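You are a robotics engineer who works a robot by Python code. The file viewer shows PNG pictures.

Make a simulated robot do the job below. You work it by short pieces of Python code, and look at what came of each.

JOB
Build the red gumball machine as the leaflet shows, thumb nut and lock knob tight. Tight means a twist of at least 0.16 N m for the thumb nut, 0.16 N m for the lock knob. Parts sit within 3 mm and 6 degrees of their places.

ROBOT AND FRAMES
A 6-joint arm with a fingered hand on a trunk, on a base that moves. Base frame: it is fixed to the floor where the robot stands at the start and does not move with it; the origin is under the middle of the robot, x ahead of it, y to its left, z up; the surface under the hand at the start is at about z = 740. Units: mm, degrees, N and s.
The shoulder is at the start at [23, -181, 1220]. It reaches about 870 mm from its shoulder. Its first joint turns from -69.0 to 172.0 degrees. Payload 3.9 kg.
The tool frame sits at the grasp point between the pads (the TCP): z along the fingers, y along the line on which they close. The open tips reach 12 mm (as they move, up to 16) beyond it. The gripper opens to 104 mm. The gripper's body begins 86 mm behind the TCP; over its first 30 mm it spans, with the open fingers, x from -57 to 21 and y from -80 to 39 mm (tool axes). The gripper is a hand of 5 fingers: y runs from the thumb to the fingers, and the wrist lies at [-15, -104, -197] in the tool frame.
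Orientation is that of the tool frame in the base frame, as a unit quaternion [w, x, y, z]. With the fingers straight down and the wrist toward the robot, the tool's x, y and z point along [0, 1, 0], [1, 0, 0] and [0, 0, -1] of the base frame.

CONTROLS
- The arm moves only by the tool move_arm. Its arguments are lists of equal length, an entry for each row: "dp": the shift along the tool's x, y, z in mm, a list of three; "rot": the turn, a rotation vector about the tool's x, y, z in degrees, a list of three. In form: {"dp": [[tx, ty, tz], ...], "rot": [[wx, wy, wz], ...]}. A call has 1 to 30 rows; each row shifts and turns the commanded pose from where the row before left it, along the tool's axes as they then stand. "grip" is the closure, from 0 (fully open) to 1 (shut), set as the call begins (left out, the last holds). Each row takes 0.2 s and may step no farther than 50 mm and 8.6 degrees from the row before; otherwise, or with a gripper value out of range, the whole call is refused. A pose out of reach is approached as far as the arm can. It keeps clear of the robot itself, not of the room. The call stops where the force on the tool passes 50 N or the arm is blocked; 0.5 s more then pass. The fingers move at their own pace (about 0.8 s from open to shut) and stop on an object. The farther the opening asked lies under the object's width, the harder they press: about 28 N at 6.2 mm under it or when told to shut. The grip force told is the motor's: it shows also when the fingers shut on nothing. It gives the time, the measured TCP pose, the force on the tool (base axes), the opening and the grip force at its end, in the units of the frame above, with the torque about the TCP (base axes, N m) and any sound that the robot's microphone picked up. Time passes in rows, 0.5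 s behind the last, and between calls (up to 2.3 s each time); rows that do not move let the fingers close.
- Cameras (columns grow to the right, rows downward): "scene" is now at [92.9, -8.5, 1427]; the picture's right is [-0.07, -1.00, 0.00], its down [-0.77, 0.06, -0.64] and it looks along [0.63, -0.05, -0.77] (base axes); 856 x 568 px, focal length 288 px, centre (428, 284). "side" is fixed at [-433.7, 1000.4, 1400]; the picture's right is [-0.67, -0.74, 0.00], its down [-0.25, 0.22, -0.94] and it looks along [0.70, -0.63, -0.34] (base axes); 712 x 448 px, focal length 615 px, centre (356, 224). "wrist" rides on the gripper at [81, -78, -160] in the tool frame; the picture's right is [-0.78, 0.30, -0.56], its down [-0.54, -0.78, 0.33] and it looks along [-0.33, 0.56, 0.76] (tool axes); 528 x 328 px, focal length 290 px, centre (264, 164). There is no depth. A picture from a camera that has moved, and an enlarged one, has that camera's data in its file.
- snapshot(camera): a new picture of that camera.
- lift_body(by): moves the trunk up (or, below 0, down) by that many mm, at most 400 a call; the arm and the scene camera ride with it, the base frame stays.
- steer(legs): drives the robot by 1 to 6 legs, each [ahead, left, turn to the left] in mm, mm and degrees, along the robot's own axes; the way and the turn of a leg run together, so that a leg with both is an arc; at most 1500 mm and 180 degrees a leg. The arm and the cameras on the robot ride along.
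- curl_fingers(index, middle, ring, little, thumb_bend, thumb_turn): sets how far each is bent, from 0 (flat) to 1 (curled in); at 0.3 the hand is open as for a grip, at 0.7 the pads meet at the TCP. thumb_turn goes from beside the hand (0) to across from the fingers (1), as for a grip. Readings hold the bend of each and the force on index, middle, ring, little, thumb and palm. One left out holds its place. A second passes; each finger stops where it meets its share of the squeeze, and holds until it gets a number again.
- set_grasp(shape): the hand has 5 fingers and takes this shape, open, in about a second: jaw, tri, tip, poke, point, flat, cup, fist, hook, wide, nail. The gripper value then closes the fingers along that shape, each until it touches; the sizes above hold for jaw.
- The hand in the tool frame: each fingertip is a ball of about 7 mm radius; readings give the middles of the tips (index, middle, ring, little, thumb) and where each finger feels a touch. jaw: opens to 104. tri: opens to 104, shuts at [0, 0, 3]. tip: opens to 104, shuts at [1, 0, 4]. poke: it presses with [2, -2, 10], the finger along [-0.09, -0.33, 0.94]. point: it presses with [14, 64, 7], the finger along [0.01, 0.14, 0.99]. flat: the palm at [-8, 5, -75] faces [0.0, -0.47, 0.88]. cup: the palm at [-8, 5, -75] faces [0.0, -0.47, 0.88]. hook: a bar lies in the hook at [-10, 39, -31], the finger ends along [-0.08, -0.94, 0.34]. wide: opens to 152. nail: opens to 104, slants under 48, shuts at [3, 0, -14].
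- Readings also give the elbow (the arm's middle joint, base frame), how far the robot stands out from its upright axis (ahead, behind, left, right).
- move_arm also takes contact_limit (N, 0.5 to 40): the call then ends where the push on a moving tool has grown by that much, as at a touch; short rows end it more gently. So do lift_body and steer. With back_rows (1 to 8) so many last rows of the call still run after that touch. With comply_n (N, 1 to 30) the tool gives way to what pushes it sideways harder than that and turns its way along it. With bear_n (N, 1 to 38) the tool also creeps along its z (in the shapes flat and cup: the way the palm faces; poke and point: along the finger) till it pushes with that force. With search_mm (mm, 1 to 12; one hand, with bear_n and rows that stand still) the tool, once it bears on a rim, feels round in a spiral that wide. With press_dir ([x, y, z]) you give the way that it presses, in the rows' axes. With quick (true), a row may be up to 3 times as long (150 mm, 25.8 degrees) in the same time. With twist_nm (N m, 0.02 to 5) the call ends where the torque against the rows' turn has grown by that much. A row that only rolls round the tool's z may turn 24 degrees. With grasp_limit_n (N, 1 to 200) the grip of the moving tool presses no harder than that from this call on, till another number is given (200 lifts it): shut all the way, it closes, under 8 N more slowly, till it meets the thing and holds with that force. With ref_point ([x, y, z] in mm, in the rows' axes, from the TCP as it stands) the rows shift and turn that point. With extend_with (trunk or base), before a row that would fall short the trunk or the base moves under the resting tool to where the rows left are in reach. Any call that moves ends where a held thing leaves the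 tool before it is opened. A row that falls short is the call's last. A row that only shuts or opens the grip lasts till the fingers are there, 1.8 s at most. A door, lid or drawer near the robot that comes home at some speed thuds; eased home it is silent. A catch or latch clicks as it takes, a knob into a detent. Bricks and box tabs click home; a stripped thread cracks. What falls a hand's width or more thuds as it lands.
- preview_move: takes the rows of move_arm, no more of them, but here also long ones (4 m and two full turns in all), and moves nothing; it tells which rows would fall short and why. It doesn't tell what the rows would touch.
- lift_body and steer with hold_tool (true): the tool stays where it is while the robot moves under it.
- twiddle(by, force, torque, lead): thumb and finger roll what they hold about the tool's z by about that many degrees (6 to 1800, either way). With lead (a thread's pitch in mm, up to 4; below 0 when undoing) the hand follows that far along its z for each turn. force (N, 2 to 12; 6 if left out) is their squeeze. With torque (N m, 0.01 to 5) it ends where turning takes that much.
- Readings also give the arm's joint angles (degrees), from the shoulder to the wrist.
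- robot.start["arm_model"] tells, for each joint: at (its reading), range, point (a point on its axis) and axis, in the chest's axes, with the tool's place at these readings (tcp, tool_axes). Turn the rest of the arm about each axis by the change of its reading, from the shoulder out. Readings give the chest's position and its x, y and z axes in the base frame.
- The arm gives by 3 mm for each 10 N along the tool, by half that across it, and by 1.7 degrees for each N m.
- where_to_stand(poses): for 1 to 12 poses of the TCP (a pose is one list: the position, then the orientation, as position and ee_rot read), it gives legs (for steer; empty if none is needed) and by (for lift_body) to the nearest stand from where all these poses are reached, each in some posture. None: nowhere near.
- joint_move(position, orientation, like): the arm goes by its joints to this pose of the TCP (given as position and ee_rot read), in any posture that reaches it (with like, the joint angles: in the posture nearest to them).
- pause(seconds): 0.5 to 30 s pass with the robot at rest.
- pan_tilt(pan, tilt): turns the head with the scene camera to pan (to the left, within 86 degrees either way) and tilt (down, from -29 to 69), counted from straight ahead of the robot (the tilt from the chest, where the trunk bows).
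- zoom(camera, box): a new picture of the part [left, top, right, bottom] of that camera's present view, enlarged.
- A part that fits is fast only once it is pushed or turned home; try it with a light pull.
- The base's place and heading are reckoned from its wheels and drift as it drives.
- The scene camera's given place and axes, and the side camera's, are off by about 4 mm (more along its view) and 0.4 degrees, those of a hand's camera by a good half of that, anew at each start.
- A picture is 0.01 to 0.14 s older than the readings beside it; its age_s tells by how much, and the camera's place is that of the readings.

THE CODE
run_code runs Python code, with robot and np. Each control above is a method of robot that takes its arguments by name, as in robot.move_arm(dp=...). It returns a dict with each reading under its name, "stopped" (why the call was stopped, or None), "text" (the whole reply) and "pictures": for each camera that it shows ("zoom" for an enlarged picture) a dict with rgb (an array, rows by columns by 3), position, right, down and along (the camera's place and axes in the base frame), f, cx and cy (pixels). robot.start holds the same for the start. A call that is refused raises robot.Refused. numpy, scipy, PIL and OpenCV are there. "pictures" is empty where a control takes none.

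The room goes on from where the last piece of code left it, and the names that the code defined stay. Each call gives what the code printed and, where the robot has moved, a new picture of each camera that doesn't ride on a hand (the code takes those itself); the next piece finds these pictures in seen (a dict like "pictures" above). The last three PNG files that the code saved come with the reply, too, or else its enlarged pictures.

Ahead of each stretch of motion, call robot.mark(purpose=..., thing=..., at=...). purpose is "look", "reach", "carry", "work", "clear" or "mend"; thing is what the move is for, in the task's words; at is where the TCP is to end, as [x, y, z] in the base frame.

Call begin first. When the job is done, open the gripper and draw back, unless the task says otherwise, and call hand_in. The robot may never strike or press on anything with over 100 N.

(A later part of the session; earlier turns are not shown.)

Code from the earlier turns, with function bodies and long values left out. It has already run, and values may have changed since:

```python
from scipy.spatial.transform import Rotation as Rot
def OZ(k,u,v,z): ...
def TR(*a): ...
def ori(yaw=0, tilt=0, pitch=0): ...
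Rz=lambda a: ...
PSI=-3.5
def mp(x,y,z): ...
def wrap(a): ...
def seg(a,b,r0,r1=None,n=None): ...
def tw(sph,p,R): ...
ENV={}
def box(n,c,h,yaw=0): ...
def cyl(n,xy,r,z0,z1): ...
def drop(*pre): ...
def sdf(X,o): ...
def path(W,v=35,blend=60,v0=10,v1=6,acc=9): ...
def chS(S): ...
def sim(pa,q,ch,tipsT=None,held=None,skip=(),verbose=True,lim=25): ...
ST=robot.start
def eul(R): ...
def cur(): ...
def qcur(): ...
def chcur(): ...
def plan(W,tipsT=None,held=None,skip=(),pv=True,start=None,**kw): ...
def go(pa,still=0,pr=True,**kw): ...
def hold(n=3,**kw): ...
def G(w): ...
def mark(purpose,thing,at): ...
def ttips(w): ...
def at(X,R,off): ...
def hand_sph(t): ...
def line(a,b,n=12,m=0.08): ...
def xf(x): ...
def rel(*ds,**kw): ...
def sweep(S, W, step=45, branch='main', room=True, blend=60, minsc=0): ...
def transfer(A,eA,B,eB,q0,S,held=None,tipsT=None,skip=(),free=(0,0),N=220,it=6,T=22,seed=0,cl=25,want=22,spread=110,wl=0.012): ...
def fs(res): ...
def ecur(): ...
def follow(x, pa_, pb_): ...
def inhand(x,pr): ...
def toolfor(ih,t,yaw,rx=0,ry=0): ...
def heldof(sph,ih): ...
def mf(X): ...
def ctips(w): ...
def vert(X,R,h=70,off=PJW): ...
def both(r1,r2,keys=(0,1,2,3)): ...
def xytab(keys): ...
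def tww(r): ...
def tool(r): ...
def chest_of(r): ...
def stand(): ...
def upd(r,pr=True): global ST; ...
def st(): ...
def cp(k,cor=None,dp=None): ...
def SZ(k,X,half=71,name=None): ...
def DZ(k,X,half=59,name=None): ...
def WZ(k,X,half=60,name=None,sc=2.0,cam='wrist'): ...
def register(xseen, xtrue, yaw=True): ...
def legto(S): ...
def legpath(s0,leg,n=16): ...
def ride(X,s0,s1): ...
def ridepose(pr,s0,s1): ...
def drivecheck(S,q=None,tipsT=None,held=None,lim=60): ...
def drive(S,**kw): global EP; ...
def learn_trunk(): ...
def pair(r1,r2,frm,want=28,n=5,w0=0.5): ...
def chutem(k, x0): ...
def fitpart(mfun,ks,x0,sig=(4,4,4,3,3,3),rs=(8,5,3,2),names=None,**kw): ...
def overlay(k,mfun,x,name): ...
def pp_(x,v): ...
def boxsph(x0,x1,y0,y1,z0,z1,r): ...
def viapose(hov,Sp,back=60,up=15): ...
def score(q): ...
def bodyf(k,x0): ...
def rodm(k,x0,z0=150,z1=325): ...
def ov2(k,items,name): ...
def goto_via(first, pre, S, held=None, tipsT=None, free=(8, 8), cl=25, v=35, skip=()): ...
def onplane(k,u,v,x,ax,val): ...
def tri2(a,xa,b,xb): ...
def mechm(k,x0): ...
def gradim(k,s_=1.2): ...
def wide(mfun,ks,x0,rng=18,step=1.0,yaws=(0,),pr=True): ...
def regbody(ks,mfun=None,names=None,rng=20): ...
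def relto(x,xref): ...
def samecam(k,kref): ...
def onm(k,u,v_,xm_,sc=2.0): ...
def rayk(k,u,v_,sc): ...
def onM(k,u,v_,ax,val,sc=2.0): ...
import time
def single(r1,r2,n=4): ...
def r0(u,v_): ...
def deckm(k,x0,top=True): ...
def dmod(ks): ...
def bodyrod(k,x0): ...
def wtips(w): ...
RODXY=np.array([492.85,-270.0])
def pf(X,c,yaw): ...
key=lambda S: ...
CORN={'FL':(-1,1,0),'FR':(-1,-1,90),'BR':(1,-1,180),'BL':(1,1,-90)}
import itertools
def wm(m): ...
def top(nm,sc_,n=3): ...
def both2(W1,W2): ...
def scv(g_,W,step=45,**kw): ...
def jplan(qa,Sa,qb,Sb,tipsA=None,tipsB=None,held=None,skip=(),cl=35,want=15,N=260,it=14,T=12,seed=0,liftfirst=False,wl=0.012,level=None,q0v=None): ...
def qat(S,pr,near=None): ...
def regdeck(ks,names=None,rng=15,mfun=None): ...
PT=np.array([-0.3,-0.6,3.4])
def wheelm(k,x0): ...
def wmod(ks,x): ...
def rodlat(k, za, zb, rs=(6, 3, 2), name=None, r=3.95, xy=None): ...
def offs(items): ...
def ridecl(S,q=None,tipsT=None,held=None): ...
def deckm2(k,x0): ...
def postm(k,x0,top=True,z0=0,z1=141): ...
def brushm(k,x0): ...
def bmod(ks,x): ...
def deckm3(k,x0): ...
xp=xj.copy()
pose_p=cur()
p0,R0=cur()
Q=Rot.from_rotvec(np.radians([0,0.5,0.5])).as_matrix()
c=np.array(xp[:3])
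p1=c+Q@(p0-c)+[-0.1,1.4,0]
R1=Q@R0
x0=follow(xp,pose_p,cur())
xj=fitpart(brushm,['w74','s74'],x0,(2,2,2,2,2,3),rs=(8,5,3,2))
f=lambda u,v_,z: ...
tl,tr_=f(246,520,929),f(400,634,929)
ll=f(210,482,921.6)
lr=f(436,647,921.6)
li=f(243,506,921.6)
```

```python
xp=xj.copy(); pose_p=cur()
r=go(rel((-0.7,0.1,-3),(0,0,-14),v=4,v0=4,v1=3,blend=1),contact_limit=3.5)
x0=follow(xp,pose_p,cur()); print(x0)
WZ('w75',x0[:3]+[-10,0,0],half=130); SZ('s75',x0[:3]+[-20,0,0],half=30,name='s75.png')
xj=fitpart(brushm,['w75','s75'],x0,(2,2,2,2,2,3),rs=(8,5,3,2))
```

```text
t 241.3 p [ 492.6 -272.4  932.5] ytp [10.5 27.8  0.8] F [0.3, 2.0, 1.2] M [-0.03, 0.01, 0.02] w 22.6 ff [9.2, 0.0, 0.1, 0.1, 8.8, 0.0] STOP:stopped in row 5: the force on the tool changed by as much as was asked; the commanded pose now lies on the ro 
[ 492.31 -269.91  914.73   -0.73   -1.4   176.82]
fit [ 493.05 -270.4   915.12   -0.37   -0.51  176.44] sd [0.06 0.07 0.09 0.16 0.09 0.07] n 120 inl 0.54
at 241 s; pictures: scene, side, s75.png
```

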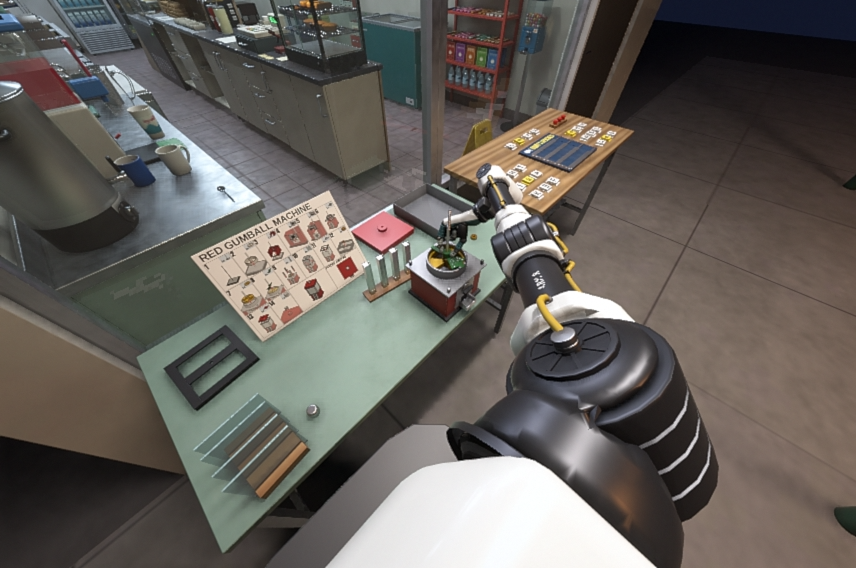

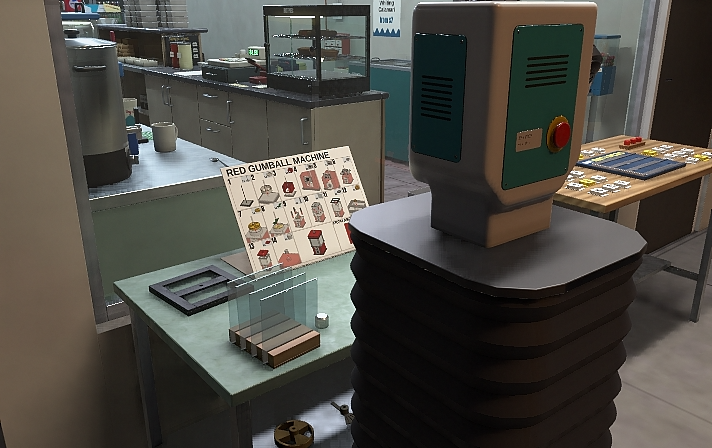

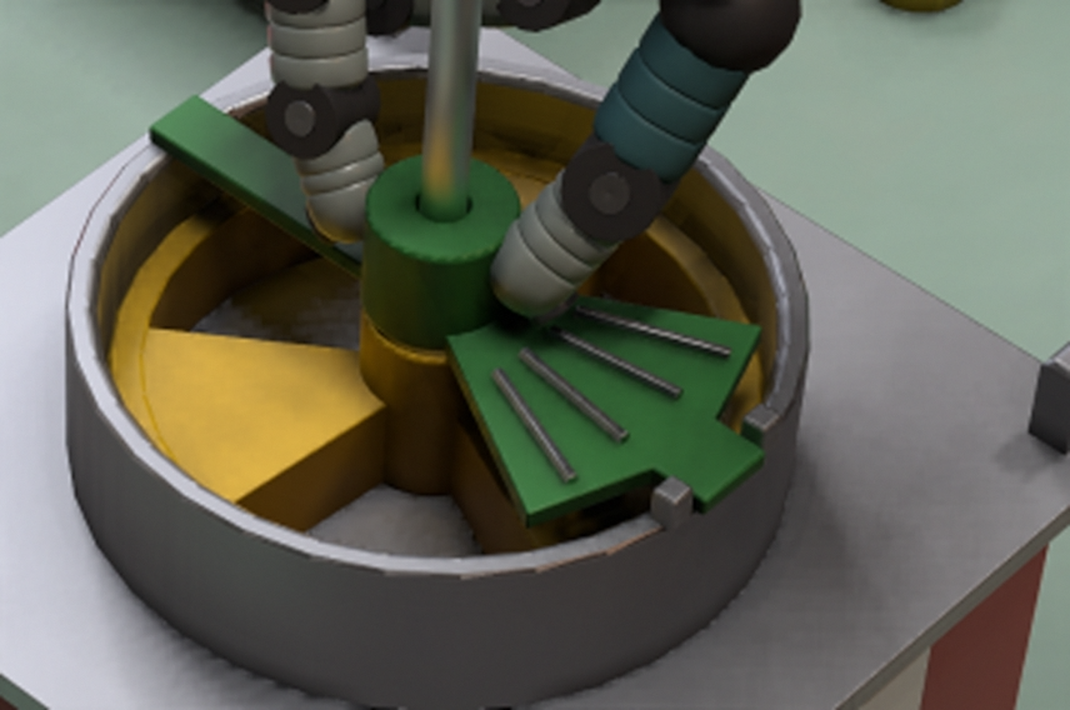

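```python
cyl('brushon',RODXY,13,914,936); box('brushonfan',mp(0,0,918),[64,30,3],PSI)
PXY=np.array([[675.3,-101.0],[665.6,-150.2],[656.0,-199.4],[646.4,-248.7]])
for i in range(4): box('post%d'%i,np.r_[PXY[i],820.5]+Rz(-11.1)@[3.7,-3.7,0],[11.7,11.7,70.5],-11.1)
def cornerbox(c):
    a,b,rot=CORN[c]; return ('b',mp(78.5*a,78.5*b,950.7)+Rz(PSI+rot)@[3.7,-3.7,0],np.array([11.7,11.7,70.5]),PSI+rot)
DEP=17
g=np.array([[stand()[0],stand()[1],h,98] for h in stand()[2]+np.array([0,-10,8,16,24,32])]+[[x,y,h,l] for x in (85,50,15) for y in (140,180,220,260,340) for h in (-15,-5,5,15,25) for l in (98,130)]); KG=key(g); IX={k:i for i,k in enumerate(KG)}
OPT=[(t,pt) for t in (-35,-25,-15,0,15,25,35,45) for pt in (0,)]
t0=time.time()
PC={(c,m,o):scv(g,vert(mp(78.5*a,78.5*b,1021-DEP),ori(PSI+90*m,*o),28),step=60) for c,(a,b,_) in CORN.items() for m in (-2,-1,0,1) for o in OPT}
PP={(i,m,o):scv(g,vert([*PXY[i],891-DEP],ori(-11.1+90*m,*o),40),step=60) for i in range(4) for m in (-2,-1,0,1) for o in OPT}
print(time.time()-t0)
HS=hand_sph(ttips(42))
def hcl(X,R,ob): H=tw(HS,at(X,R,PT),R); return (sdf(H[:,:3],ob)-H[:,3]).min()
opts=[(m,o) for m in (-2,-1,0,1) for o in OPT]
for i in range(4):
    for c,(a,b,rot) in CORN.items():
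        A_=np.array([np.minimum(PP[i,m,o],PC[c,wm(m+rot//90),o]) for m,o in opts])
        print(i,c,' '.join('%s:%d'%(str(opts[A_[:,j].argmax()]).replace(' ',''),A_[:,j].max()) for j in range(6)),'| best',g[A_.max(0).argmax()],int(A_.max()))
```

```text
11.772346258163452
0 FL (-1,(15,0)):4 (0,(0,0)):24 (-2,(-35,0)):0 (-2,(-35,0)):0 (-2,(-35,0)):0 (-2,(-35,0)):0 | best [ 85. 220. -15. 130.] 27
0 FR (0,(-25,0)):16 (-1,(25,0)):14 (0,(-15,0)):5 (0,(0,0)):1 (-2,(-35,0)):0 (-2,(-35,0)):0 | best [ 85. 340.  -5.  98.] 23
0 BR (-2,(-35,0)):0 (-2,(-35,0)):0 (1,(-15,0)):8 (1,(-15,0)):19 (1,(-15,0)):15 (-2,(-35,0)):0 | best [ 85. 220.  15. 130.] 19
0 BL (1,(-35,0)):33 (0,(15,0)):22 (1,(-25,0)):36 (0,(15,0)):14 (-2,(-35,0)):0 (-2,(-35,0)):0 | best [ 83.67 301.78   3.75  98.  ] 36
1 FL (-1,(15,0)):4 (0,(0,0)):24 (-2,(-35,0)):0 (-2,(-35,0)):0 (-2,(-35,0)):0 (-2,(-35,0)):0 | best [ 85. 260. -15.  98.] 25
1 FR (-1,(35,0)):20 (-1,(25,0)):17 (0,(-15,0)):5 (0,(0,0)):1 (-2,(-35,0)):0 (-2,(-35,0)):0 | best [ 85. 340.  -5.  98.] 23
1 BR (-2,(-35,0)):0 (-2,(-35,0)):0 (-2,(-35,0)):0 (-2,(-35,0)):0 (1,(-15,0)):15 (-2,(-35,0)):0 | best [ 50. 260.  25. 130.] 16
1 BL (0,(15,0)):14 (0,(0,0)):16 (1,(-25,0)):21 (0,(15,0)):14 (-2,(-35,0)):0 (-2,(-35,0)):0 | best [ 85. 220.   5. 130.] 31
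2 FL (-1,(15,0)):4 (0,(-15,0)):19 (-2,(-35,0)):0 (-2,(-35,0)):0 (-2,(-35,0)):0 (-2,(-35,0)):0 | best [ 85. 340. -15.  98.] 21
2 FR (-1,(35,0)):20 (-1,(25,0)):13 (0,(-15,0)):5 (0,(0,0)):1 (-2,(-35,0)):0 (-2,(-35,0)):0 | best [ 50. 180.  -5. 130.] 25
2 BR (-2,(-35,0)):0 (-2,(-35,0)):0 (-2,(-35,0)):0 (-2,(-35,0)):0 (1,(-25,0)):10 (1,(-25,0)):7 | best [ 85. 140.  15. 130.] 12
2 BL (0,(0,0)):9 (0,(-15,0)):15 (0,(-35,0)):5 (-2,(-35,0)):0 (-2,(-35,0)):0 (-2,(-35,0)):0 | best [ 85. 260. -15. 130.] 17
3 FL (-1,(15,0)):4 (-1,(35,0)):18 (-2,(-35,0)):0 (-2,(-35,0)):0 (-2,(-35,0)):0 (-2,(-35,0)):0 | best [ 83.67 301.78 -14.25  98.  ] 18
3 FR (-1,(35,0)):20 (0,(-35,0)):8 (0,(-15,0)):5 (-2,(-35,0)):0 (-2,(-35,0)):0 (-2,(-35,0)):0 | best [ 85. 260.  -5. 130.] 25
3 BR (-2,(-35,0)):0 (-2,(-35,0)):0 (-2,(-35,0)):0 (-2,(-35,0)):0 (-2,(-35,0)):0 (-2,(-35,0)):0 | best [ 85. 140.  15. 130.] 14
3 BL (0,(-25,0)):9 (0,(-15,0)):6 (0,(-35,0)):5 (-2,(-35,0)):0 (-2,(-35,0)):0 (-2,(-35,0)):0 | best [ 15. 140.  25.  98.] 15
at 241 s; pictures: none, as the robot has not moved
```

```python
HD_=np.array([-18,-14,-10,stand()[2],0,4,8,12,16,20]); g=np.array([[stand()[0],stand()[1],h,98] for h in HD_]); KG=key(g); IX={k:i for i,k in enumerate(KG)}
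OPT=[(t,pt) for t in (-35,-28,-20,-10,0,10,20,28,35) for pt in (-5,0,5)]
t0=time.time()
PC={(c,m,o):scv(g,vert(mp(78.5*a,78.5*b,1021-DEP),ori(PSI+90*m,*o),28),step=60) for c,(a,b,_) in CORN.items() for m in (-2,-1,0,1) for o in OPT}
PP={(i,m,o):scv(g,vert([*PXY[i],891-DEP],ori(-11.1+90*m,*o),40),step=60) for i in range(4) for m in (-2,-1,0,1) for o in OPT}
opts=[(m,o) for m in (-2,-1,0,1) for o in OPT]
fixed=[k for k in ENV if not k.startswith('post')]
HP={};HC={}
for m,o in opts:
    for i in range(4):
        if PP[i,m,o].max()>5:
            R=ori(-11.1+90*m,*o); X=[*PXY[i],891-DEP]; HP[i,m,o]=(min(hcl(X,R,ENV[k]) for k in fixed),{j:hcl(X,R,ENV['post%d'%j]) for j in range(4)})
    for c,(a,b,_) in CORN.items():
        if PC[c,m,o].max()>5:
            R=ori(PSI+90*m,*o); X=mp(78.5*a,78.5*b,1021-DEP); HC[c,m,o]=(hcl(X,R,ENV['rod']),{d_:hcl(X,R,cornerbox(d_)) for d_ in CORN})
print(time.time()-t0)
import functools
@functools.lru_cache(None)
def bestopt(i,c,rem,placed,j):
    b=(-99,None)
    for m,o in opts:
        m2=wm(m+CORN[c][2]//90)
        if (i,m,o) not in HP or (c,m2,o) not in HC: continue
        a=min(PP[i,m,o][j],PC[c,m2,o][j]); hp=HP[i,m,o]; hc=HC[c,m2,o]
        cl_=min([hp[0],hc[0]]+[hp[1][k] for k in rem]+[hc[1][k] for k in placed]); own=hp[1][i]
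        s_=min(a,20,2*cl_,14+3*own)-0.4*abs(o[1])-0.03*abs(o[0])
        if s_>b[0]: b=(s_,(m,o,int(a),round(cl_),round(own,1)))
    return b
res=[]
for pi in itertools.permutations(range(4)):
    for pc in itertools.permutations(CORN):
        Sx=np.array([[bestopt(pi[n],pc[n],tuple(sorted(pi[n+1:])),tuple(sorted(pc[:n])),j)[0] for j in range(len(g))] for n in range(4)])
        if Sx.max(1).min()<8: continue
        for js in itertools.product(*[np.where(Sx[n]>=8)[0] for n in range(4)]):
            h=np.r_[stand()[2],HD_[list(js)],50]; turns=(np.abs(np.diff(h[:-1]))>0.1).sum()
            res.append((min(Sx[n,js[n]] for n in range(4))+0.1*np.mean([Sx[n,js[n]] for n in range(4)])-1.5*turns-0.03*np.abs(np.diff(h)).sum(),pi,pc,js))
res.sort(key=lambda x:-x[0]); print(len(res))
for sc_,pi,pc,js in res[:6]: print('%.1f'%sc_,[(pi[n],pc[n],int(HD_[js[n]]),bestopt(pi[n],pc[n],tuple(sorted(pi[n+1:])),tuple(sorted(pc[:n])),js[n])[1]) for n in range(4)])
```

```text
12.427386283874512
33645
12.9 [(1, 'BL', -14, (0, (10, 0), 19, 11, np.float64(6.2))), (2, 'FL', -14, (0, (-10, 0), 20, 26, np.float64(6.2))), (3, 'FR', -10, (0, (-35, 0), 19, 20, np.float64(6.2))), (0, 'BR', 8, (1, (-10, -5), 20, 66, np.float64(5.2)))]
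12.9 [(2, 'FL', -14, (0, (-10, 0), 20, 26, np.float64(6.2))), (1, 'BL', -14, (0, (10, 0), 19, 29, np.float64(6.2))), (3, 'FR', -10, (0, (-35, 0), 19, 20, np.float64(6.2))), (0, 'BR', 8, (1, (-10, -5), 20, 66, np.float64(5.2)))]
12.9 [(3, 'FR', -10, (0, (-35, 0), 19, 19, np.float64(6.2))), (1, 'BL', -14, (0, (10, 0), 19, 11, np.float64(6.2))), (2, 'FL', -14, (0, (-10, 0), 20, 26, np.float64(6.2))), (0, 'BR', 8, (1, (-10, -5), 20, 66, np.float64(5.2)))]
12.9 [(3, 'FR', -10, (0, (-35, 0), 19, 19, np.float64(6.2))), (2, 'FL', -14, (0, (-10, 0), 20, 26, np.float64(6.2))), (1, 'BL', -14, (0, (10, 0), 19, 29, np.float64(6.2))), (0, 'BR', 8, (1, (-10, -5), 20, 66, np.float64(5.2)))]
12.7 [(0, 'BL', -14, (0, (10, 0), 19, 11, np.float64(6.2))), (2, 'FL', -14, (0, (-10, 0), 20, 26, np.float64(6.2))), (3, 'FR', -10, (0, (-35, 0), 19, 20, np.float64(6.2))), (1, 'BR', 16, (1, (-20, 0), 18, 36, np.float64(5.0)))]
12.7 [(1, 'BL', -14, (0, (10, 0), 19, 11, np.float64(6.2))), (2, 'FL', -14, (0, (-10, 0), 20, 26, np.float64(6.2))), (3, 'FR', -10, (0, (-35, 0), 19, 20, np.float64(6.2))), (0, 'BR', 16, (1, (-20, 0), 18, 79, np.float64(5.0)))]
at 241 s; pictures: none, as the robot has not moved
```

```python
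s0=stand(); S9=np.r_[s0[:2],-12,98]; S10=np.r_[s0[:2],11,98]
POSTSPH=np.vstack([seg([2,-2,6],[2,-2,135],13)])
def postposes(i,c,m,t,pt=0,xp_=None):
    x=np.r_[PXY[i],750,0,0,-11.1] if xp_ is None else xp_
    R=ori(x[5]+90*m,t,pt); off=np.array([3.7,0,0]) if m%2==0 else np.array([0,-3.7,0])
    pg=at(np.r_[x[:2],891-DEP]+Rz(x[5])@off,R,PT); ih=inhand(x,(pg,R)); a,b,rot=CORN[c]
    return (pg,R),ih,toolfor(ih,mp(78.5*a,78.5*b,880.2),PSI+rot)
SAVE=dict(ENV)
PL_=[(3,'FR',0,-35,S9),(2,'FL',0,-10,S9),(1,'BL',0,10,S9),(0,'BR',1,-15,S10)]
for i,c,m,t,S in PL_:
    (pg,R),ih,(pp,R2)=postposes(i,c,m,t); drop('post%d'%i); hp=heldof(POSTSPH,ih)
    r1=sweep(S[None],[(pg+[0,0,40],R),(pg,R),(pg+[0,0,26],R)]); r2=sweep(S[None],[(pp+[0,0,26],R2),(pp,R2),(pp+[0,0,35],R2)]); print(i,c,fs(r1),'|',fs(r2))
    e0=eul(R); e1=eul(R2); e1[0]=e0[0]+{0:0,90:90,180:-180,-90:-90}[CORN[c][2]]+7.6
    W=transfer(pg+[0,0,26],e0,pp+[0,0,34],e1,r1[3][0],S,held=hp,tipsT=ttips(23),cl=28,spread=80,wl=0.02,want=16,skip=('prack',),it=8)
    o=sim(path(W),r1[3][0],chS(S),ttips(23),hp); print(np.array([w[0] for w in W])[::2].round().T)
    ENV['cpost'+c]=cornerbox(c)
ENV.clear(); ENV.update(SAVE)
```

```text
3 FR 18 [ 46.   8.  39. -27. -44.  -4.] [ 46.   8.  35. -29. -41.  -1.] | 17 [  31.   61.   58.  101.  -98. -129.] [  31.   62.   59.  101.  -98. -128.]
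transfer: margin 17 clear 24 len 684 end [  31.   62.   59.  101.  -98. -128.]
rows 19 err 0.0 dq 10 |q6| 41 self 84 marg [97. 31. 33. 63. 17. 44.] end [  31.   62.   59.  101.  -98. -128.] {'arm': {}, 'hand': {}, 'held': {'post2': 23.8, 'prack': 19.0, 'deckpeg2': 9.2}}
[[ 651.  650.  630.  596.  550.  496.  438.]
 [-247. -277. -307. -332. -349. -356. -349.]
 [ 903.  964. 1014. 1050. 1070. 1073. 1057.]]
2 FL 29 [ 47.  11.  47.   4. -56. -11.] [ 47.  11.  44.   4. -53. -11.] | 19 [ -6.  64. 124.  42. -67.  22.] [ -7.  67. 125.  44. -66.  24.]
transfer: margin 18 clear 23 len 379 end [ -7.  67. 125.  44. -66.  24.]
rows 13 err 0.0 dq 11 |q6| 53 self 70 marg [ 59.  34.  19. 120.  22. 148.] end [ -7.  67. 125.  44. -66.  24.] {'arm': {}, 'hand': {}, 'held': {'post1': 23.7, 'prack': 19.0, 'deckring': 21.6, 'deckpeg1': 9.2}}
[[ 660.  641.  632.  622.  599.  555.  478.]
 [-199. -206. -199. -185. -171. -164. -174.]
 [ 903.  967. 1012. 1039. 1053. 1055. 1048.]]
1 BL 30 [ 47.  13.  48.  25. -61. -10.] [ 48.  13.  45.  25. -58. -11.] | 18 [ 41.   8.  74. -28. -96.  73.] [ 42.   8.  75. -28. -97.  72.]
transfer: margin 18 clear 16 len 459 end [ 42.   8.  75. -28. -97.  72.]
rows 17 err 0.0 dq 7 |q6| 58 self 68 marg [108.  31.  43. 136.  18. 100.] end [ 42.   8.  75. -28. -97.  72.] {'arm': {}, 'hand': {}, 'held': {'post0': 23.7, 'prack': 19.0, 'deckpeg0': 9.2}}
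[[ 670.  665.  660.  653.  641.  622.  594.]
 [-151. -163. -169. -173. -177. -183. -193.]
 [ 903.  924.  956.  992. 1025. 1047. 1050.]]
0 BR 14 [ 33.  44.  57.  74. -84. -95.] [ 34.  43.  54.  73. -83. -97.] | 18 [ 44.  47.  43.  -8. -96.  63.] [ 44.  47.  44.  -8. -97.  62.]
transfer: margin 18 clear 16 len 849 end [ 44.  47.  44.  -8. -97.  62.]
rows 32 err 0.0 dq 8 |q6| 61 self 147 marg [82. 65. 42. 90. 18. 75.] end [ 44.  47.  44.  -8. -97.  62.] {'arm': {}, 'hand': {'cpostBL': 16.5}, 'held': {'prack': 19.0, 'deck': 22.3, 'deckpeg3': 8.2}}
[[ 674.  680.  685.  684.  672.  645.  599.]
 [-104. -127. -152. -181. -217. -262. -318.]
 [ 903.  938.  965.  986. 1003. 1018. 1033.]]
at 241 s; pictures: none, as the robot has not moved
```

```python
(pg,R),ih,_=postposes(3,'FR',0,-35); hovP=(pg+[0,0,45],R)
p0,R0=cur(); e0=eul(R0); hx=Rz(e0[0])@[0,1,0]
first=[(p0+[0,0,16]-4*hx,R0,10),(p0+[0,0,36]-36*hx,R0)]
qa=sim(path([cur()]+first),qcur(),chcur(),ttips(42))['q']; qb=qat(S9,hovP); print(qa,qb)
for seed in (0,1):
    W1,qv,W2=jplan(qa,stand(),qb,S9,ttips(42),seed=seed,it=18,cl=32)
    pa=plan([first[0],(*first[1][:2],25)]+W1[1:],tipsT=ttips(42),pv=False,v=40,v0=7,acc=7); print(pa[0][::2].round().T)
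    pa2=path(W2); o2=sim(pa2,qv,chS(S9),ttips(42),lim=40); print(pa2[0][::2].round().T)
    globals()['opt%d'%seed]=(pa,qv,W2)
```

```text
rows 4 err 48.0 dq 5 |q6| 85 self 196 marg [114.  71.  20.  88.  22. 118.] end [ 53.  49.  26.  73. -93. -51.] {'arm': {}, 'hand': {'rod': 16.4, 'deckring': 22.5, 'wheelon': 19.4, 'wheelonhub': 11.9, 'brushon': 7.4, 'brushonfan': -2.6}}
[ 52.74  48.86  26.23  73.08 -93.08 -51.23] [ 46.   8.  40. -26. -45.  -5.]
jplan pen 0.0 margin 14 clear 34 ride 52 len 559 qv [ 60.  21.  37.  17. -71. -33.] via [ 688. -201.  985.] [  8. -10. -10.]
rows 14 err 39.5 dq 15 |q6| 69 self 159 marg [107.  43.  16.  88.  22. 117.] end [ 63.  20.  32.  16. -69. -34.] {'arm': {}, 'hand': {'rod': 16.3, 'deckring': 22.5, 'wheelon': 19.4, 'wheelonhub': 11.9, 'brushon': 7.4, 'brushonfan': -2.6}}
[[ 493.  495.  499.  520.  577.  636.  672.  688.]
 [-272. -285. -290. -307. -295. -253. -219. -201.]
 [ 932.  954.  974.  975.  975.  978.  982.  985.]]
rows 8 err 0.0 dq 8 |q6| 45 self 85 marg [110.  31.  34. 138.  44. 139.] end [ 46.   8.  40. -26. -45.  -5.] {'arm': {}, 'hand': {'post2': 36.9, 'post3': 23.4}}
[[ 615.  627.  647.  660.  658.]
 [-278. -275. -266. -251. -244.]
 [ 985.  978.  966.  945.  926.]]
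jplan pen 0.0 margin 14 clear 33 ride 56 len 578 qv [ 57.  33.  43.  32. -78. -44.] via [ 632. -282. 1017.] [13. -8. -8.]
rows 12 err 40.0 dq 16 |q6| 76 self 177 marg [104.  55.  15.  88.  22. 113.] end [ 60.  32.  39.  31. -76. -46.] {'arm': {}, 'hand': {'rod': 16.3, 'deckring': 22.5, 'wheelon': 19.4, 'wheelonhub': 11.9, 'brushon': 7.4, 'brushonfan': -2.6}}
[[ 493.  495.  500.  521.  569.  613.  632.]
 [-272. -285. -289. -313. -315. -295. -282.]
 [ 932.  954.  976.  986. 1000. 1012. 1017.]]
rows 9 err 0.0 dq 10 |q6| 45 self 85 marg [112.  31.  38. 132.  37. 128.] end [ 46.   8.  40. -26. -45.  -5.] {'arm': {}, 'hand': {'rod': 36.1, 'post2': 36.9, 'post3': 23.4}}
[[ 549.  565.  594.  629.  653.]
 [-350. -335. -308. -276. -250.]
 [1017. 1006.  987.  959.  932.]]
at 241 s; pictures: none, as the robot has not moved
```

```python
first=[(p0+[0,0,16]-3*hx,ori(e0[0],e0[1]-1,e0[2]),10),(p0+[0,0,32]-40*hx,ori(e0[0],15,0))]
qa=sim(path([cur()]+first),qcur(),chcur(),ttips(42))['q']
for seed in (0,1):
    W1,qv,W2=jplan(qa,stand(),qb,S9,ttips(42),seed=seed,it=18,cl=32)
    pa=plan([first[0],(*first[1][:2],25)]+W1[1:],tipsT=ttips(42),pv=False,v=40,v0=7,acc=7); print(pa[0][::2].round().T)
    pa2=path(W2); o2=sim(pa2,qv,chS(S9),ttips(42),lim=40); print(pa2[0][::2].round().T)
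    globals()['opt%d'%seed]=(pa,qv,W2)
```

```text
rows 5 err 0.2 dq 13 |q6| 81 self 189 marg [104.  71.  20.  84.  29. 118.] end [ 38.  52.  46.  75. -81. -44.] {'arm': {}, 'hand': {'rod': 16.4, 'deckring': 22.5, 'wheelon': 19.4, 'wheelonhub': 11.9, 'brushon': 7.4, 'brushonfan': -2.6}}
jplan pen 0.0 margin 28 clear 34 ride 48 len 484 qv [ 57.  33.  42.  37. -76. -37.] via [ 642. -261. 1008.] [ 8. -0. -4.]
rows 11 err 0.2 dq 11 |q6| 75 self 176 marg [104.  55.  20.  84.  29. 118.] end [ 60.  32.  37.  36. -75. -39.] {'arm': {}, 'hand': {'rod': 16.3, 'deckring': 22.5, 'wheelon': 19.4, 'wheelonhub': 11.9, 'brushon': 7.4, 'brushonfan': -2.6}}
[[ 493.  494.  499.  558.  611.  636.]
 [-272. -281. -307. -305. -281. -265.]
 [ 932.  951.  963.  997. 1005. 1008.]]
rows 10 err 0.0 dq 9 |q6| 45 self 85 marg [112.  31.  38. 127.  39. 135.] end [ 46.   8.  40. -26. -45.  -5.] {'arm': {}, 'hand': {'rod': 36.0, 'post2': 36.9, 'post3': 23.4}}
[[ 561.  585.  624.  647.  656.  658.]
 [-332. -313. -281. -259. -248. -244.]
 [1008.  995.  969.  948.  933.  926.]]
jplan pen 0.0 margin 28 clear 33 ride 47 len 487 qv [ 55.  33.  44.  33. -73. -35.] via [ 644. -273. 1004.] [ 6. -5. -4.]
rows 11 err 0.2 dq 12 |q6| 72 self 174 marg [104.  55.  20.  84.  29. 118.] end [ 58.  32.  39.  32. -72. -37.] {'arm': {}, 'hand': {'rod': 16.3, 'deckring': 22.5, 'wheelon': 19.4, 'wheelonhub': 11.9, 'brushon': 7.4, 'brushonfan': -2.6}}
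[[ 493.  494.  499.  553.  607.  637.]
 [-272. -281. -307. -317. -294. -277.]
 [ 932.  951.  962.  991.  997. 1002.]]
rows 9 err 0.0 dq 10 |q6| 45 self 85 marg [112.  31.  38. 131.  42. 137.] end [ 46.   8.  40. -26. -45.  -5.] {'arm': {}, 'hand': {'rod': 35.3, 'post2': 36.9, 'post3': 23.4}}
[[ 562.  578.  606.  637.  654.]
 [-343. -333. -311. -278. -250.]
 [1004.  998.  986.  960.  933.]]
at 241 s; pictures: none, as the robot has not moved
```

```python
pa,qv,W2=opt0
mark('clear','green brush',pa[0][-1])
r=hold(1,grip=G(42))
r=go(pa)
mark('reach','first post',pg)
drive(S9,hold_tool=True)
SZ('s76',mp(0,0,900),half=50); SZ('s77',[662,-175,830],half=45,name='s77.png')
regdeck(['s76'],names={'s76':'o1.png'},mfun=deckm2)
xj=fitpart(brushm,['s76'],np.r_[RODXY,914,0,0,176.6],(.4,.4,2,1,1,3),rs=(4,3,2))
```

```text
t 243.1 p [ 492.2 -271.9  931.2] ytp [10.5 28.3  0.5] F [-0.2, -0.4, -0.1] M [0.0, 0.0, 0.01] w 43.5 ff [0.0, 0.0, 0.0, 0.0, 0.0, 0.0]  {'mean force': [0.1, 0.32, 0.35]}
t 245.8 p [ 644.3 -259.1 1009.5] ytp [ 8.  -0.2 -4.7] F [0.5, 0.8, 0.4] M [-0.05, -0.02, 0.04] w 43.5 ff [0.0, 0.1, 0.0, 0.0, 0.0, 0.0]  
t 247.2 p [ 642.7 -260.6 1006.6] ytp [ 7.7  0.2 -5. ] F [0.1, 0.2, 0.2] M [0.04, -0.02, -0.01] w 43.5 ff [0.0, 0.0, 0.0, 0.1, 0.0, 0.0]  {'cut short': 'leg 1'}
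stand [ 82.2 306.7  -8.1  96. ]
wide [ 492.8 -268.9  880.2    0.     0.   176.6] score 2.25 next 1.64
fit [ 492.94 -269.34  880.2     0.     -0.02  176.63] sd [0.07 0.08 0.05 0.05 0.04 0.08] n 59 inl 0.97
frame mended by [-0.1 -0.6] -0.03 deg
fit [ 492.72 -270.12  915.39    0.45   -0.66  176.55] sd [0.29 0.37 0.49 0.73 0.22 0.15] n 36 inl 0.75
at 247 s; pictures: scene, side, s77.png, o1.png
```

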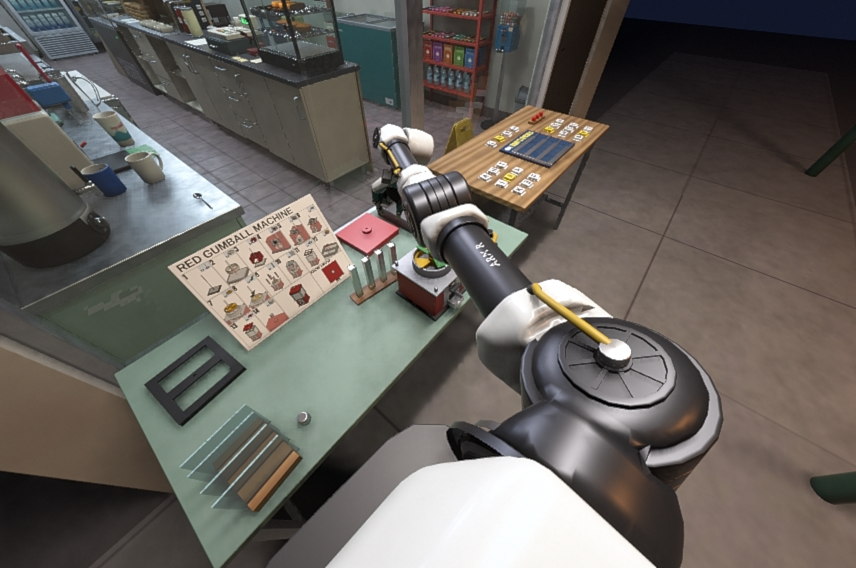

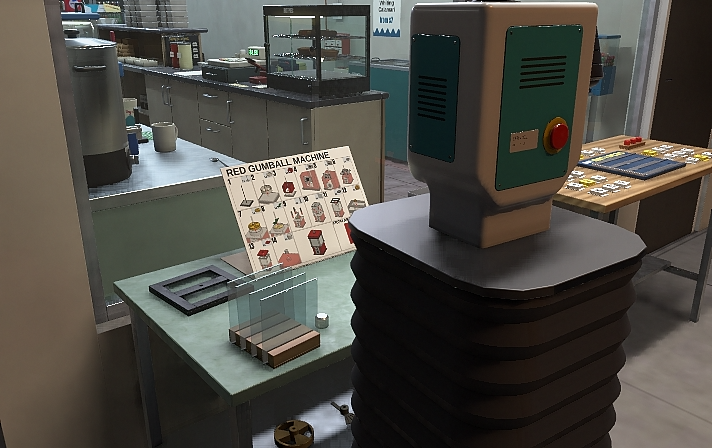

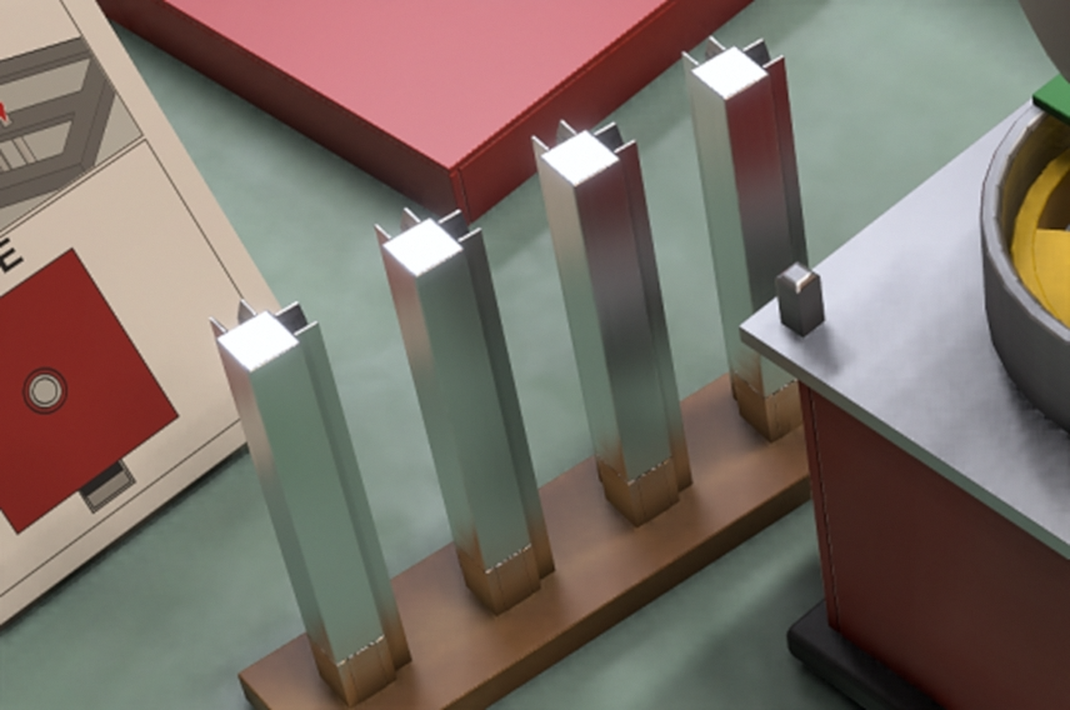

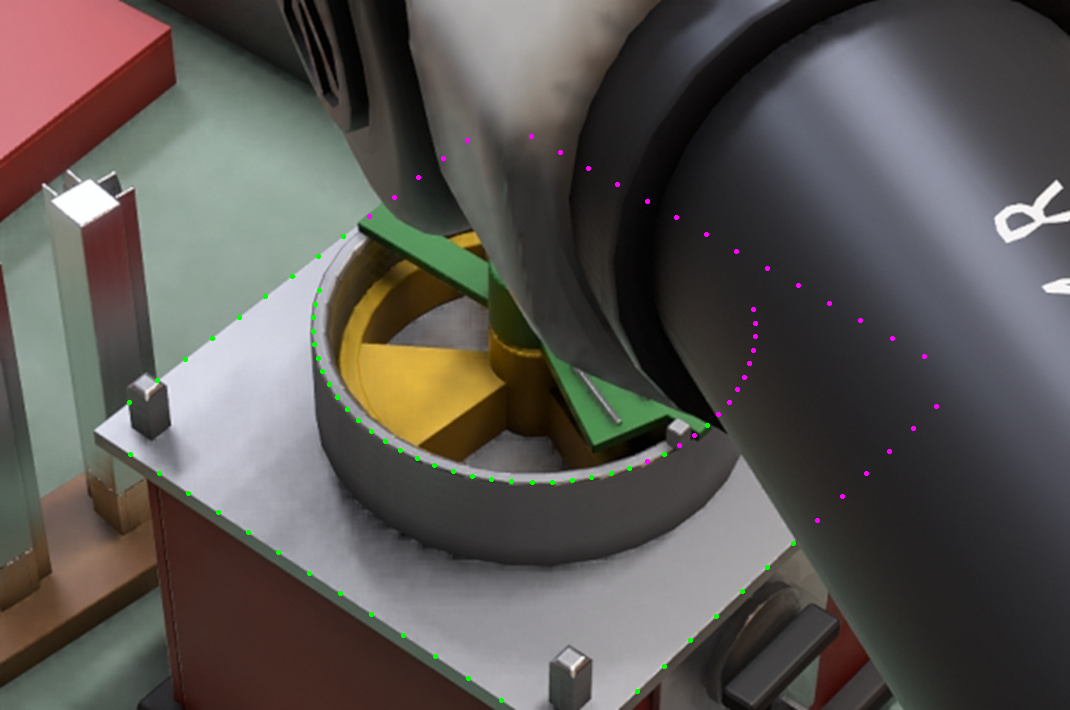

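```python
print(ST['text'][-400:]); learn_trunk(); print(stand(),qcur())
S=stand()
for i,c in [(3,'FR'),(2,'FL'),(1,'BL'),(2,'BL'),(1,'FL'),(2,'FR')]:
    L=[]
    for m in (0,-1,1):
        for t in range(-40,41,8):
            (pg,R),ih,(pp,R2)=postposes(i,c,m,t)
            r1=sweep(S[None],[(pg+[0,0,40],R),(pg,R)]); 
            if not len(r1[0]): continue
            r2=sweep(S[None],[(pp+[0,0,28],R2),(pp,R2)])
            if len(r2[0]): L.append((round(min(r1[1][0],r2[1][0])),m,t,r2[2][0].round().tolist()))
    print(i,c,sorted(L,reverse=True)[:3])
```

```text
8.6, 3.7]]
joint angles: [72.5, 26.7, 0.0, 17.4, 30.1, -67.8, -45.3]
elbow: [341.4, -61.5, 1258.9]
trunk travel left (down, up): [-422.0, 36.0]
robot x, y, heading: [86.5, 311.8, -8.1]
stands out: [685.0, 304.0, 284.0, 569.0]
chest position: [61.7, 308.5, 1321.4]
chest axes: [[0.9901, -0.1401, -0.005], [0.1401, 0.9901, 0.0016], [0.0048, -0.0023, 1.0]]
head pan, tilt: [-44.9, 50.0]
cut short: leg 1
[[0.0, -16.7, 1224.7, 2.7], [40.0, -21.9, 1262.3, 1.5], [96.0, -21.9, 1321.4, 0.3]]
[ 82.37 306.37  -8.09  96.  ] [ 72.5  26.7  17.4  30.1 -67.8 -45.3]
3 FR [(28, -1, 32, [33.0, 64.0, 47.0, 95.0, -87.0, -30.0]), (19, 0, -32, [25.0, 68.0, 57.0, 106.0, -96.0, -129.0]), (18, 0, -40, [14.0, 73.0, 60.0, 121.0, -87.0, -137.0])]
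2 FL [(17, 0, -40, [-4.0, 35.0, 127.0, -3.0, -84.0, -3.0]), (15, 0, -32, [-8.0, 49.0, 129.0, 11.0, -81.0, 11.0]), (14, -1, 32, [-15.0, 52.0, 130.0, 4.0, -91.0, 123.0])]
1 BL [(18, 0, 16, [34.0, 15.0, 84.0, -21.0, -97.0, 78.0]), (15, 0, 8, [40.0, 13.0, 76.0, -25.0, -100.0, 73.0]), (13, 0, 0, [45.0, 12.0, 67.0, -28.0, -102.0, 69.0])]
2 BL [(13, 0, 0, [45.0, 12.0, 67.0, -28.0, -102.0, 69.0]), (12, 0, 8, [40.0, 13.0, 76.0, -25.0, -100.0, 73.0]), (12, 0, -8, [50.0, 11.0, 57.0, -32.0, -103.0, 66.0])]
1 FL [(17, 0, -40, [-4.0, 35.0, 127.0, -3.0, -84.0, -3.0]), (15, 0, -32, [-8.0, 49.0, 129.0, 11.0, -81.0, 11.0]), (14, -1, 32, [-15.0, 52.0, 130.0, 4.0, -91.0, 123.0])]
2 FR [(28, -1, 32, [33.0, 64.0, 47.0, 95.0, -87.0, -30.0]), (22, -1, 24, [19.0, 70.0, 62.0, 101.0, -75.0, -25.0]), (19, 0, -32, [25.0, 68.0, 57.0, 106.0, -96.0, -129.0])]
at 247 s; pictures: none, as the robot has not moved
```

```python
PM=[7.8,15.4,5.2,4.2]
def postm(k,x0,top=True,bottom=False,z0=0,z1=141):
    t,R=xf(x0); c=R.T@(cp(k)['position']-t); L=[]; h,fl,fo,fi=PM
    V=np.array([[h,h],[-h,h],[-h,-h],[h,-h],[fl,fo],[fl,-fo],[fo,-fl],[-fo,-fl]])
    a0=np.arctan2(-c[1],-c[0]); an=wrap(np.degrees(np.arctan2(V[:,1]-c[1],V[:,0]-c[0])-a0))
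    if z1>z0:
        for j in (an.argmin(),an.argmax()): L.append(line([*V[j],z0],[*V[j],z1],16,.04))
        if c[0]<-h and c[1]>h: L.append(line([-h,h,z0],[-h,h,z1],10,.04))
    if top: L+=[line([*V[j],141],[*V[(j+1)%4],141],5,.15) for j in range(4)]
    if bottom:
        if c[1]>h: L.append(line([h,h,0],[-h,h,0],6,.12))
        if c[0]<-h: L.append(line([-h,h,0],[-h,-h,0],6,.12))
    return L
(pg,R),ih,_=postposes(3,'FR',0,-33); hov=pg+[0,0,42]
W=transfer(cur()[0],ecur(),hov,eul(R),qcur(),chcur(),tipsT=ttips(42),spread=25,cl=25)
pa=plan(W[1:],tipsT=ttips(42),pv=False,v=36,v0=8,v1=6)
r=go(pa)
WZ('w78',[*PXY[3],860],half=80,name='w78.png')
```

```text
transfer: margin 5 clear 26 len 209 end [ 42.  13.  46. -19. -49.  -6.]
rows 9 err 0.8 dq 9 |q6| 49 self 82 marg [ 97.  36.  15. 134.  48. 127.] end [ 42.  13.  46. -19. -49.  -6.] {'arm': {}, 'hand': {'post3': 19.8}}
t 249.8 p [ 650.6 -246.3  920.2] ytp [-11.  -32.9  -0. ] F [-0.5, 0.2, -0.8] M [-0.03, 0.0, 0.02] w 43.5 ff [0.0, 0.0, 0.0, 0.1, 0.0, 0.0]
at 250 s; pictures: scene, side, w78.png
```

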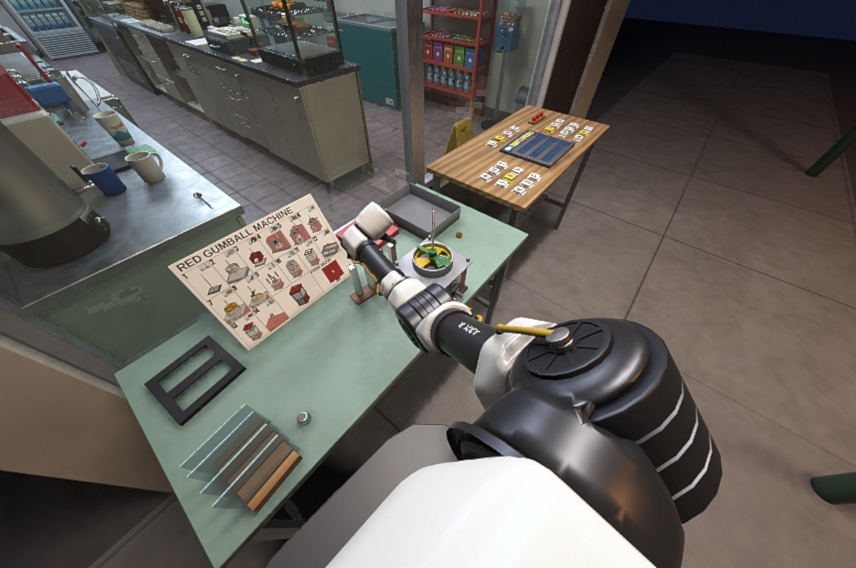

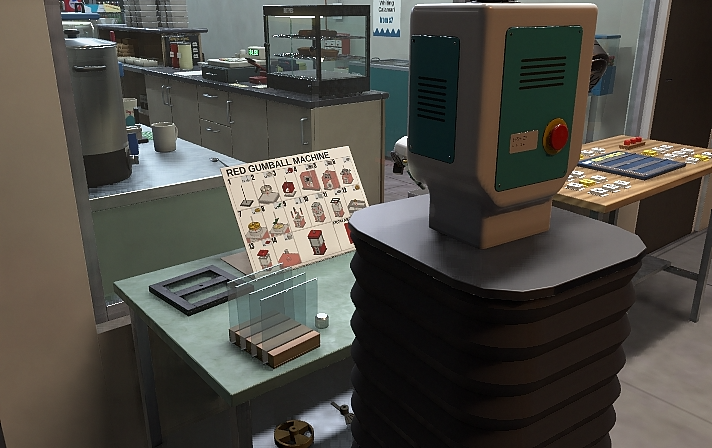

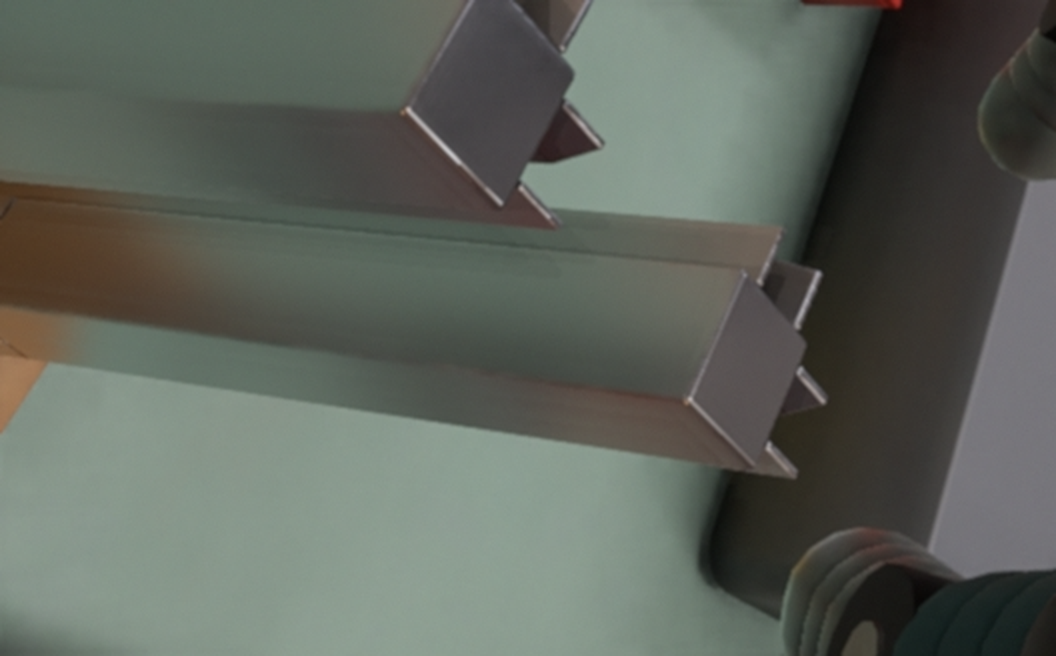

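```python
w3=[(744,270),(806,345),(752,466),(688,401)]; s3=[(692,70),(736,47),(768,74),(726,98)]
for a,b in zip(w3,s3): print(TR(('w78',*a),('s77',*b)))
for z in (890,891,892):
    A=np.array([OZ('w78',*a,z) for a in w3]); B=np.array([OZ('s77',*a,z) for a in s3]); print(z,A.mean(0),B.mean(0),np.linalg.norm(A-np.roll(A,1,0),axis=1).round(1),np.degrees(np.arctan2(*(A[0]+A[1]-A[2]-A[3])[[1,0]])).round(1),np.degrees(np.arctan2(*(A[0]+A[3]-A[2]-A[1])[[1,0]])).round(1)-90)
for ps in ([(218,340),(265,312),(299,342),(251,371)],[(383,245),(429,219),(462,249),(417,275)],[(541,156),(585,131),(619,160),(574,185)]): print(np.mean([OZ('s77',*a,891) for a in ps],0))
```

```text
(array([ 653.43, -241.23,  892.71]), array([0.3, 0.3]))
(array([ 650.08, -255.46,  892.96]), array([0.1, 0.1]))
(array([ 635.75, -252.47,  892.82]), array([0.3, 0.3]))
(array([ 638.34, -238.25,  893.01]), array([0.3, 0.3]))
890 [ 645.21 -250.5   890.  ] [ 647.04 -249.31  890.  ] [15.4 15.5 15.2 14.5] -11.4 -11.200000000000003
891 [ 644.86 -249.11  891.  ] [ 646.22 -248.54  891.  ] [15.3 15.4 15.1 14.4] -11.4 -11.200000000000003
892 [ 644.5  -247.71  892.  ] [ 645.4  -247.77  892.  ] [15.2 15.3 15.  14.3] -11.4 -11.200000000000003
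[ 674.76 -100.39  891.  ]
[ 665.43 -149.75  891.  ]
[ 655.82 -198.94  891.  ]
at 250 s; pictures: none, as the robot has not moved
```

```python
xp=np.array([644.8,-248.2,750.4,0,0,-11.3]); (pg,R),ih,_=postposes(3,'FR',0,-33,xp_=xp)
mark('reach','first post',pg)
r=go(path([cur(),(pg+[0,0,25],R,10),(pg,R)],v=14,v0=7,v1=4))
r=hold(3,grip=1,grasp_limit_n=16)
if ST['finger_force']<12: r=hold(2)
print(ST['fingertips'],ST['touch']); pose_p=cur()
mark('carry','first post',mp(-78.5,-78.5,1007))
r=go(rel((0,0,27),v=7,v0=3,v1=6),contact_limit=8)
x0=follow(xp,pose_p,cur()); print(x0)
WZ('w79',x0[:3]+[0,0,85],half=120); ov2('w79',[(lambda k,x:postm(k,x,True,True),x0)],'o1.png')
```

```text
t 251.1 p [ 649.2 -246.9  875.6] ytp [-11.  -32.9  -0. ] F [0.0, 0.8, -0.1] M [0.01, 0.0, -0.04] w 43.5 ff [0.0, 0.0, 0.0, 0.0, 0.0, 0.0]  
t 253.2 p [ 649.2 -246.9  875.8] ytp [-11.  -32.9  -0. ] F [0.4, 0.1, -0.8] M [-0.07, -0.02, 0.02] w 16.7 ff [16.3, 0.0, 0.0, 0.0, 14.6, 0.0]  {'mean force': [-0.01, -0.13, 0.18]}
[[0.8, 10.6, 4.7], [-8.8, -3.3, -51.8], [-25.0, -7.2, -60.4], [-35.0, -8.1, -65.6], [0.3, -22.0, 2.8]] [[1.2, 7.6, 5.1], None, None, None, [0.3, -17.3, 1.6]]
t 254.9 p [ 648.5 -247.1  903. ] ytp [-11.  -32.9  -0. ] F [-0.1, 0.6, -1.2] M [0.02, 0.0, -0.02] w 16.1 ff [15.9, 0.1, 0.0, 0.0, 14.4, 0.0]  
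[ 644.1 -248.4  777.6    0.    -0.   -11.3]
at 255 s; pictures: scene, side, o1.png
```

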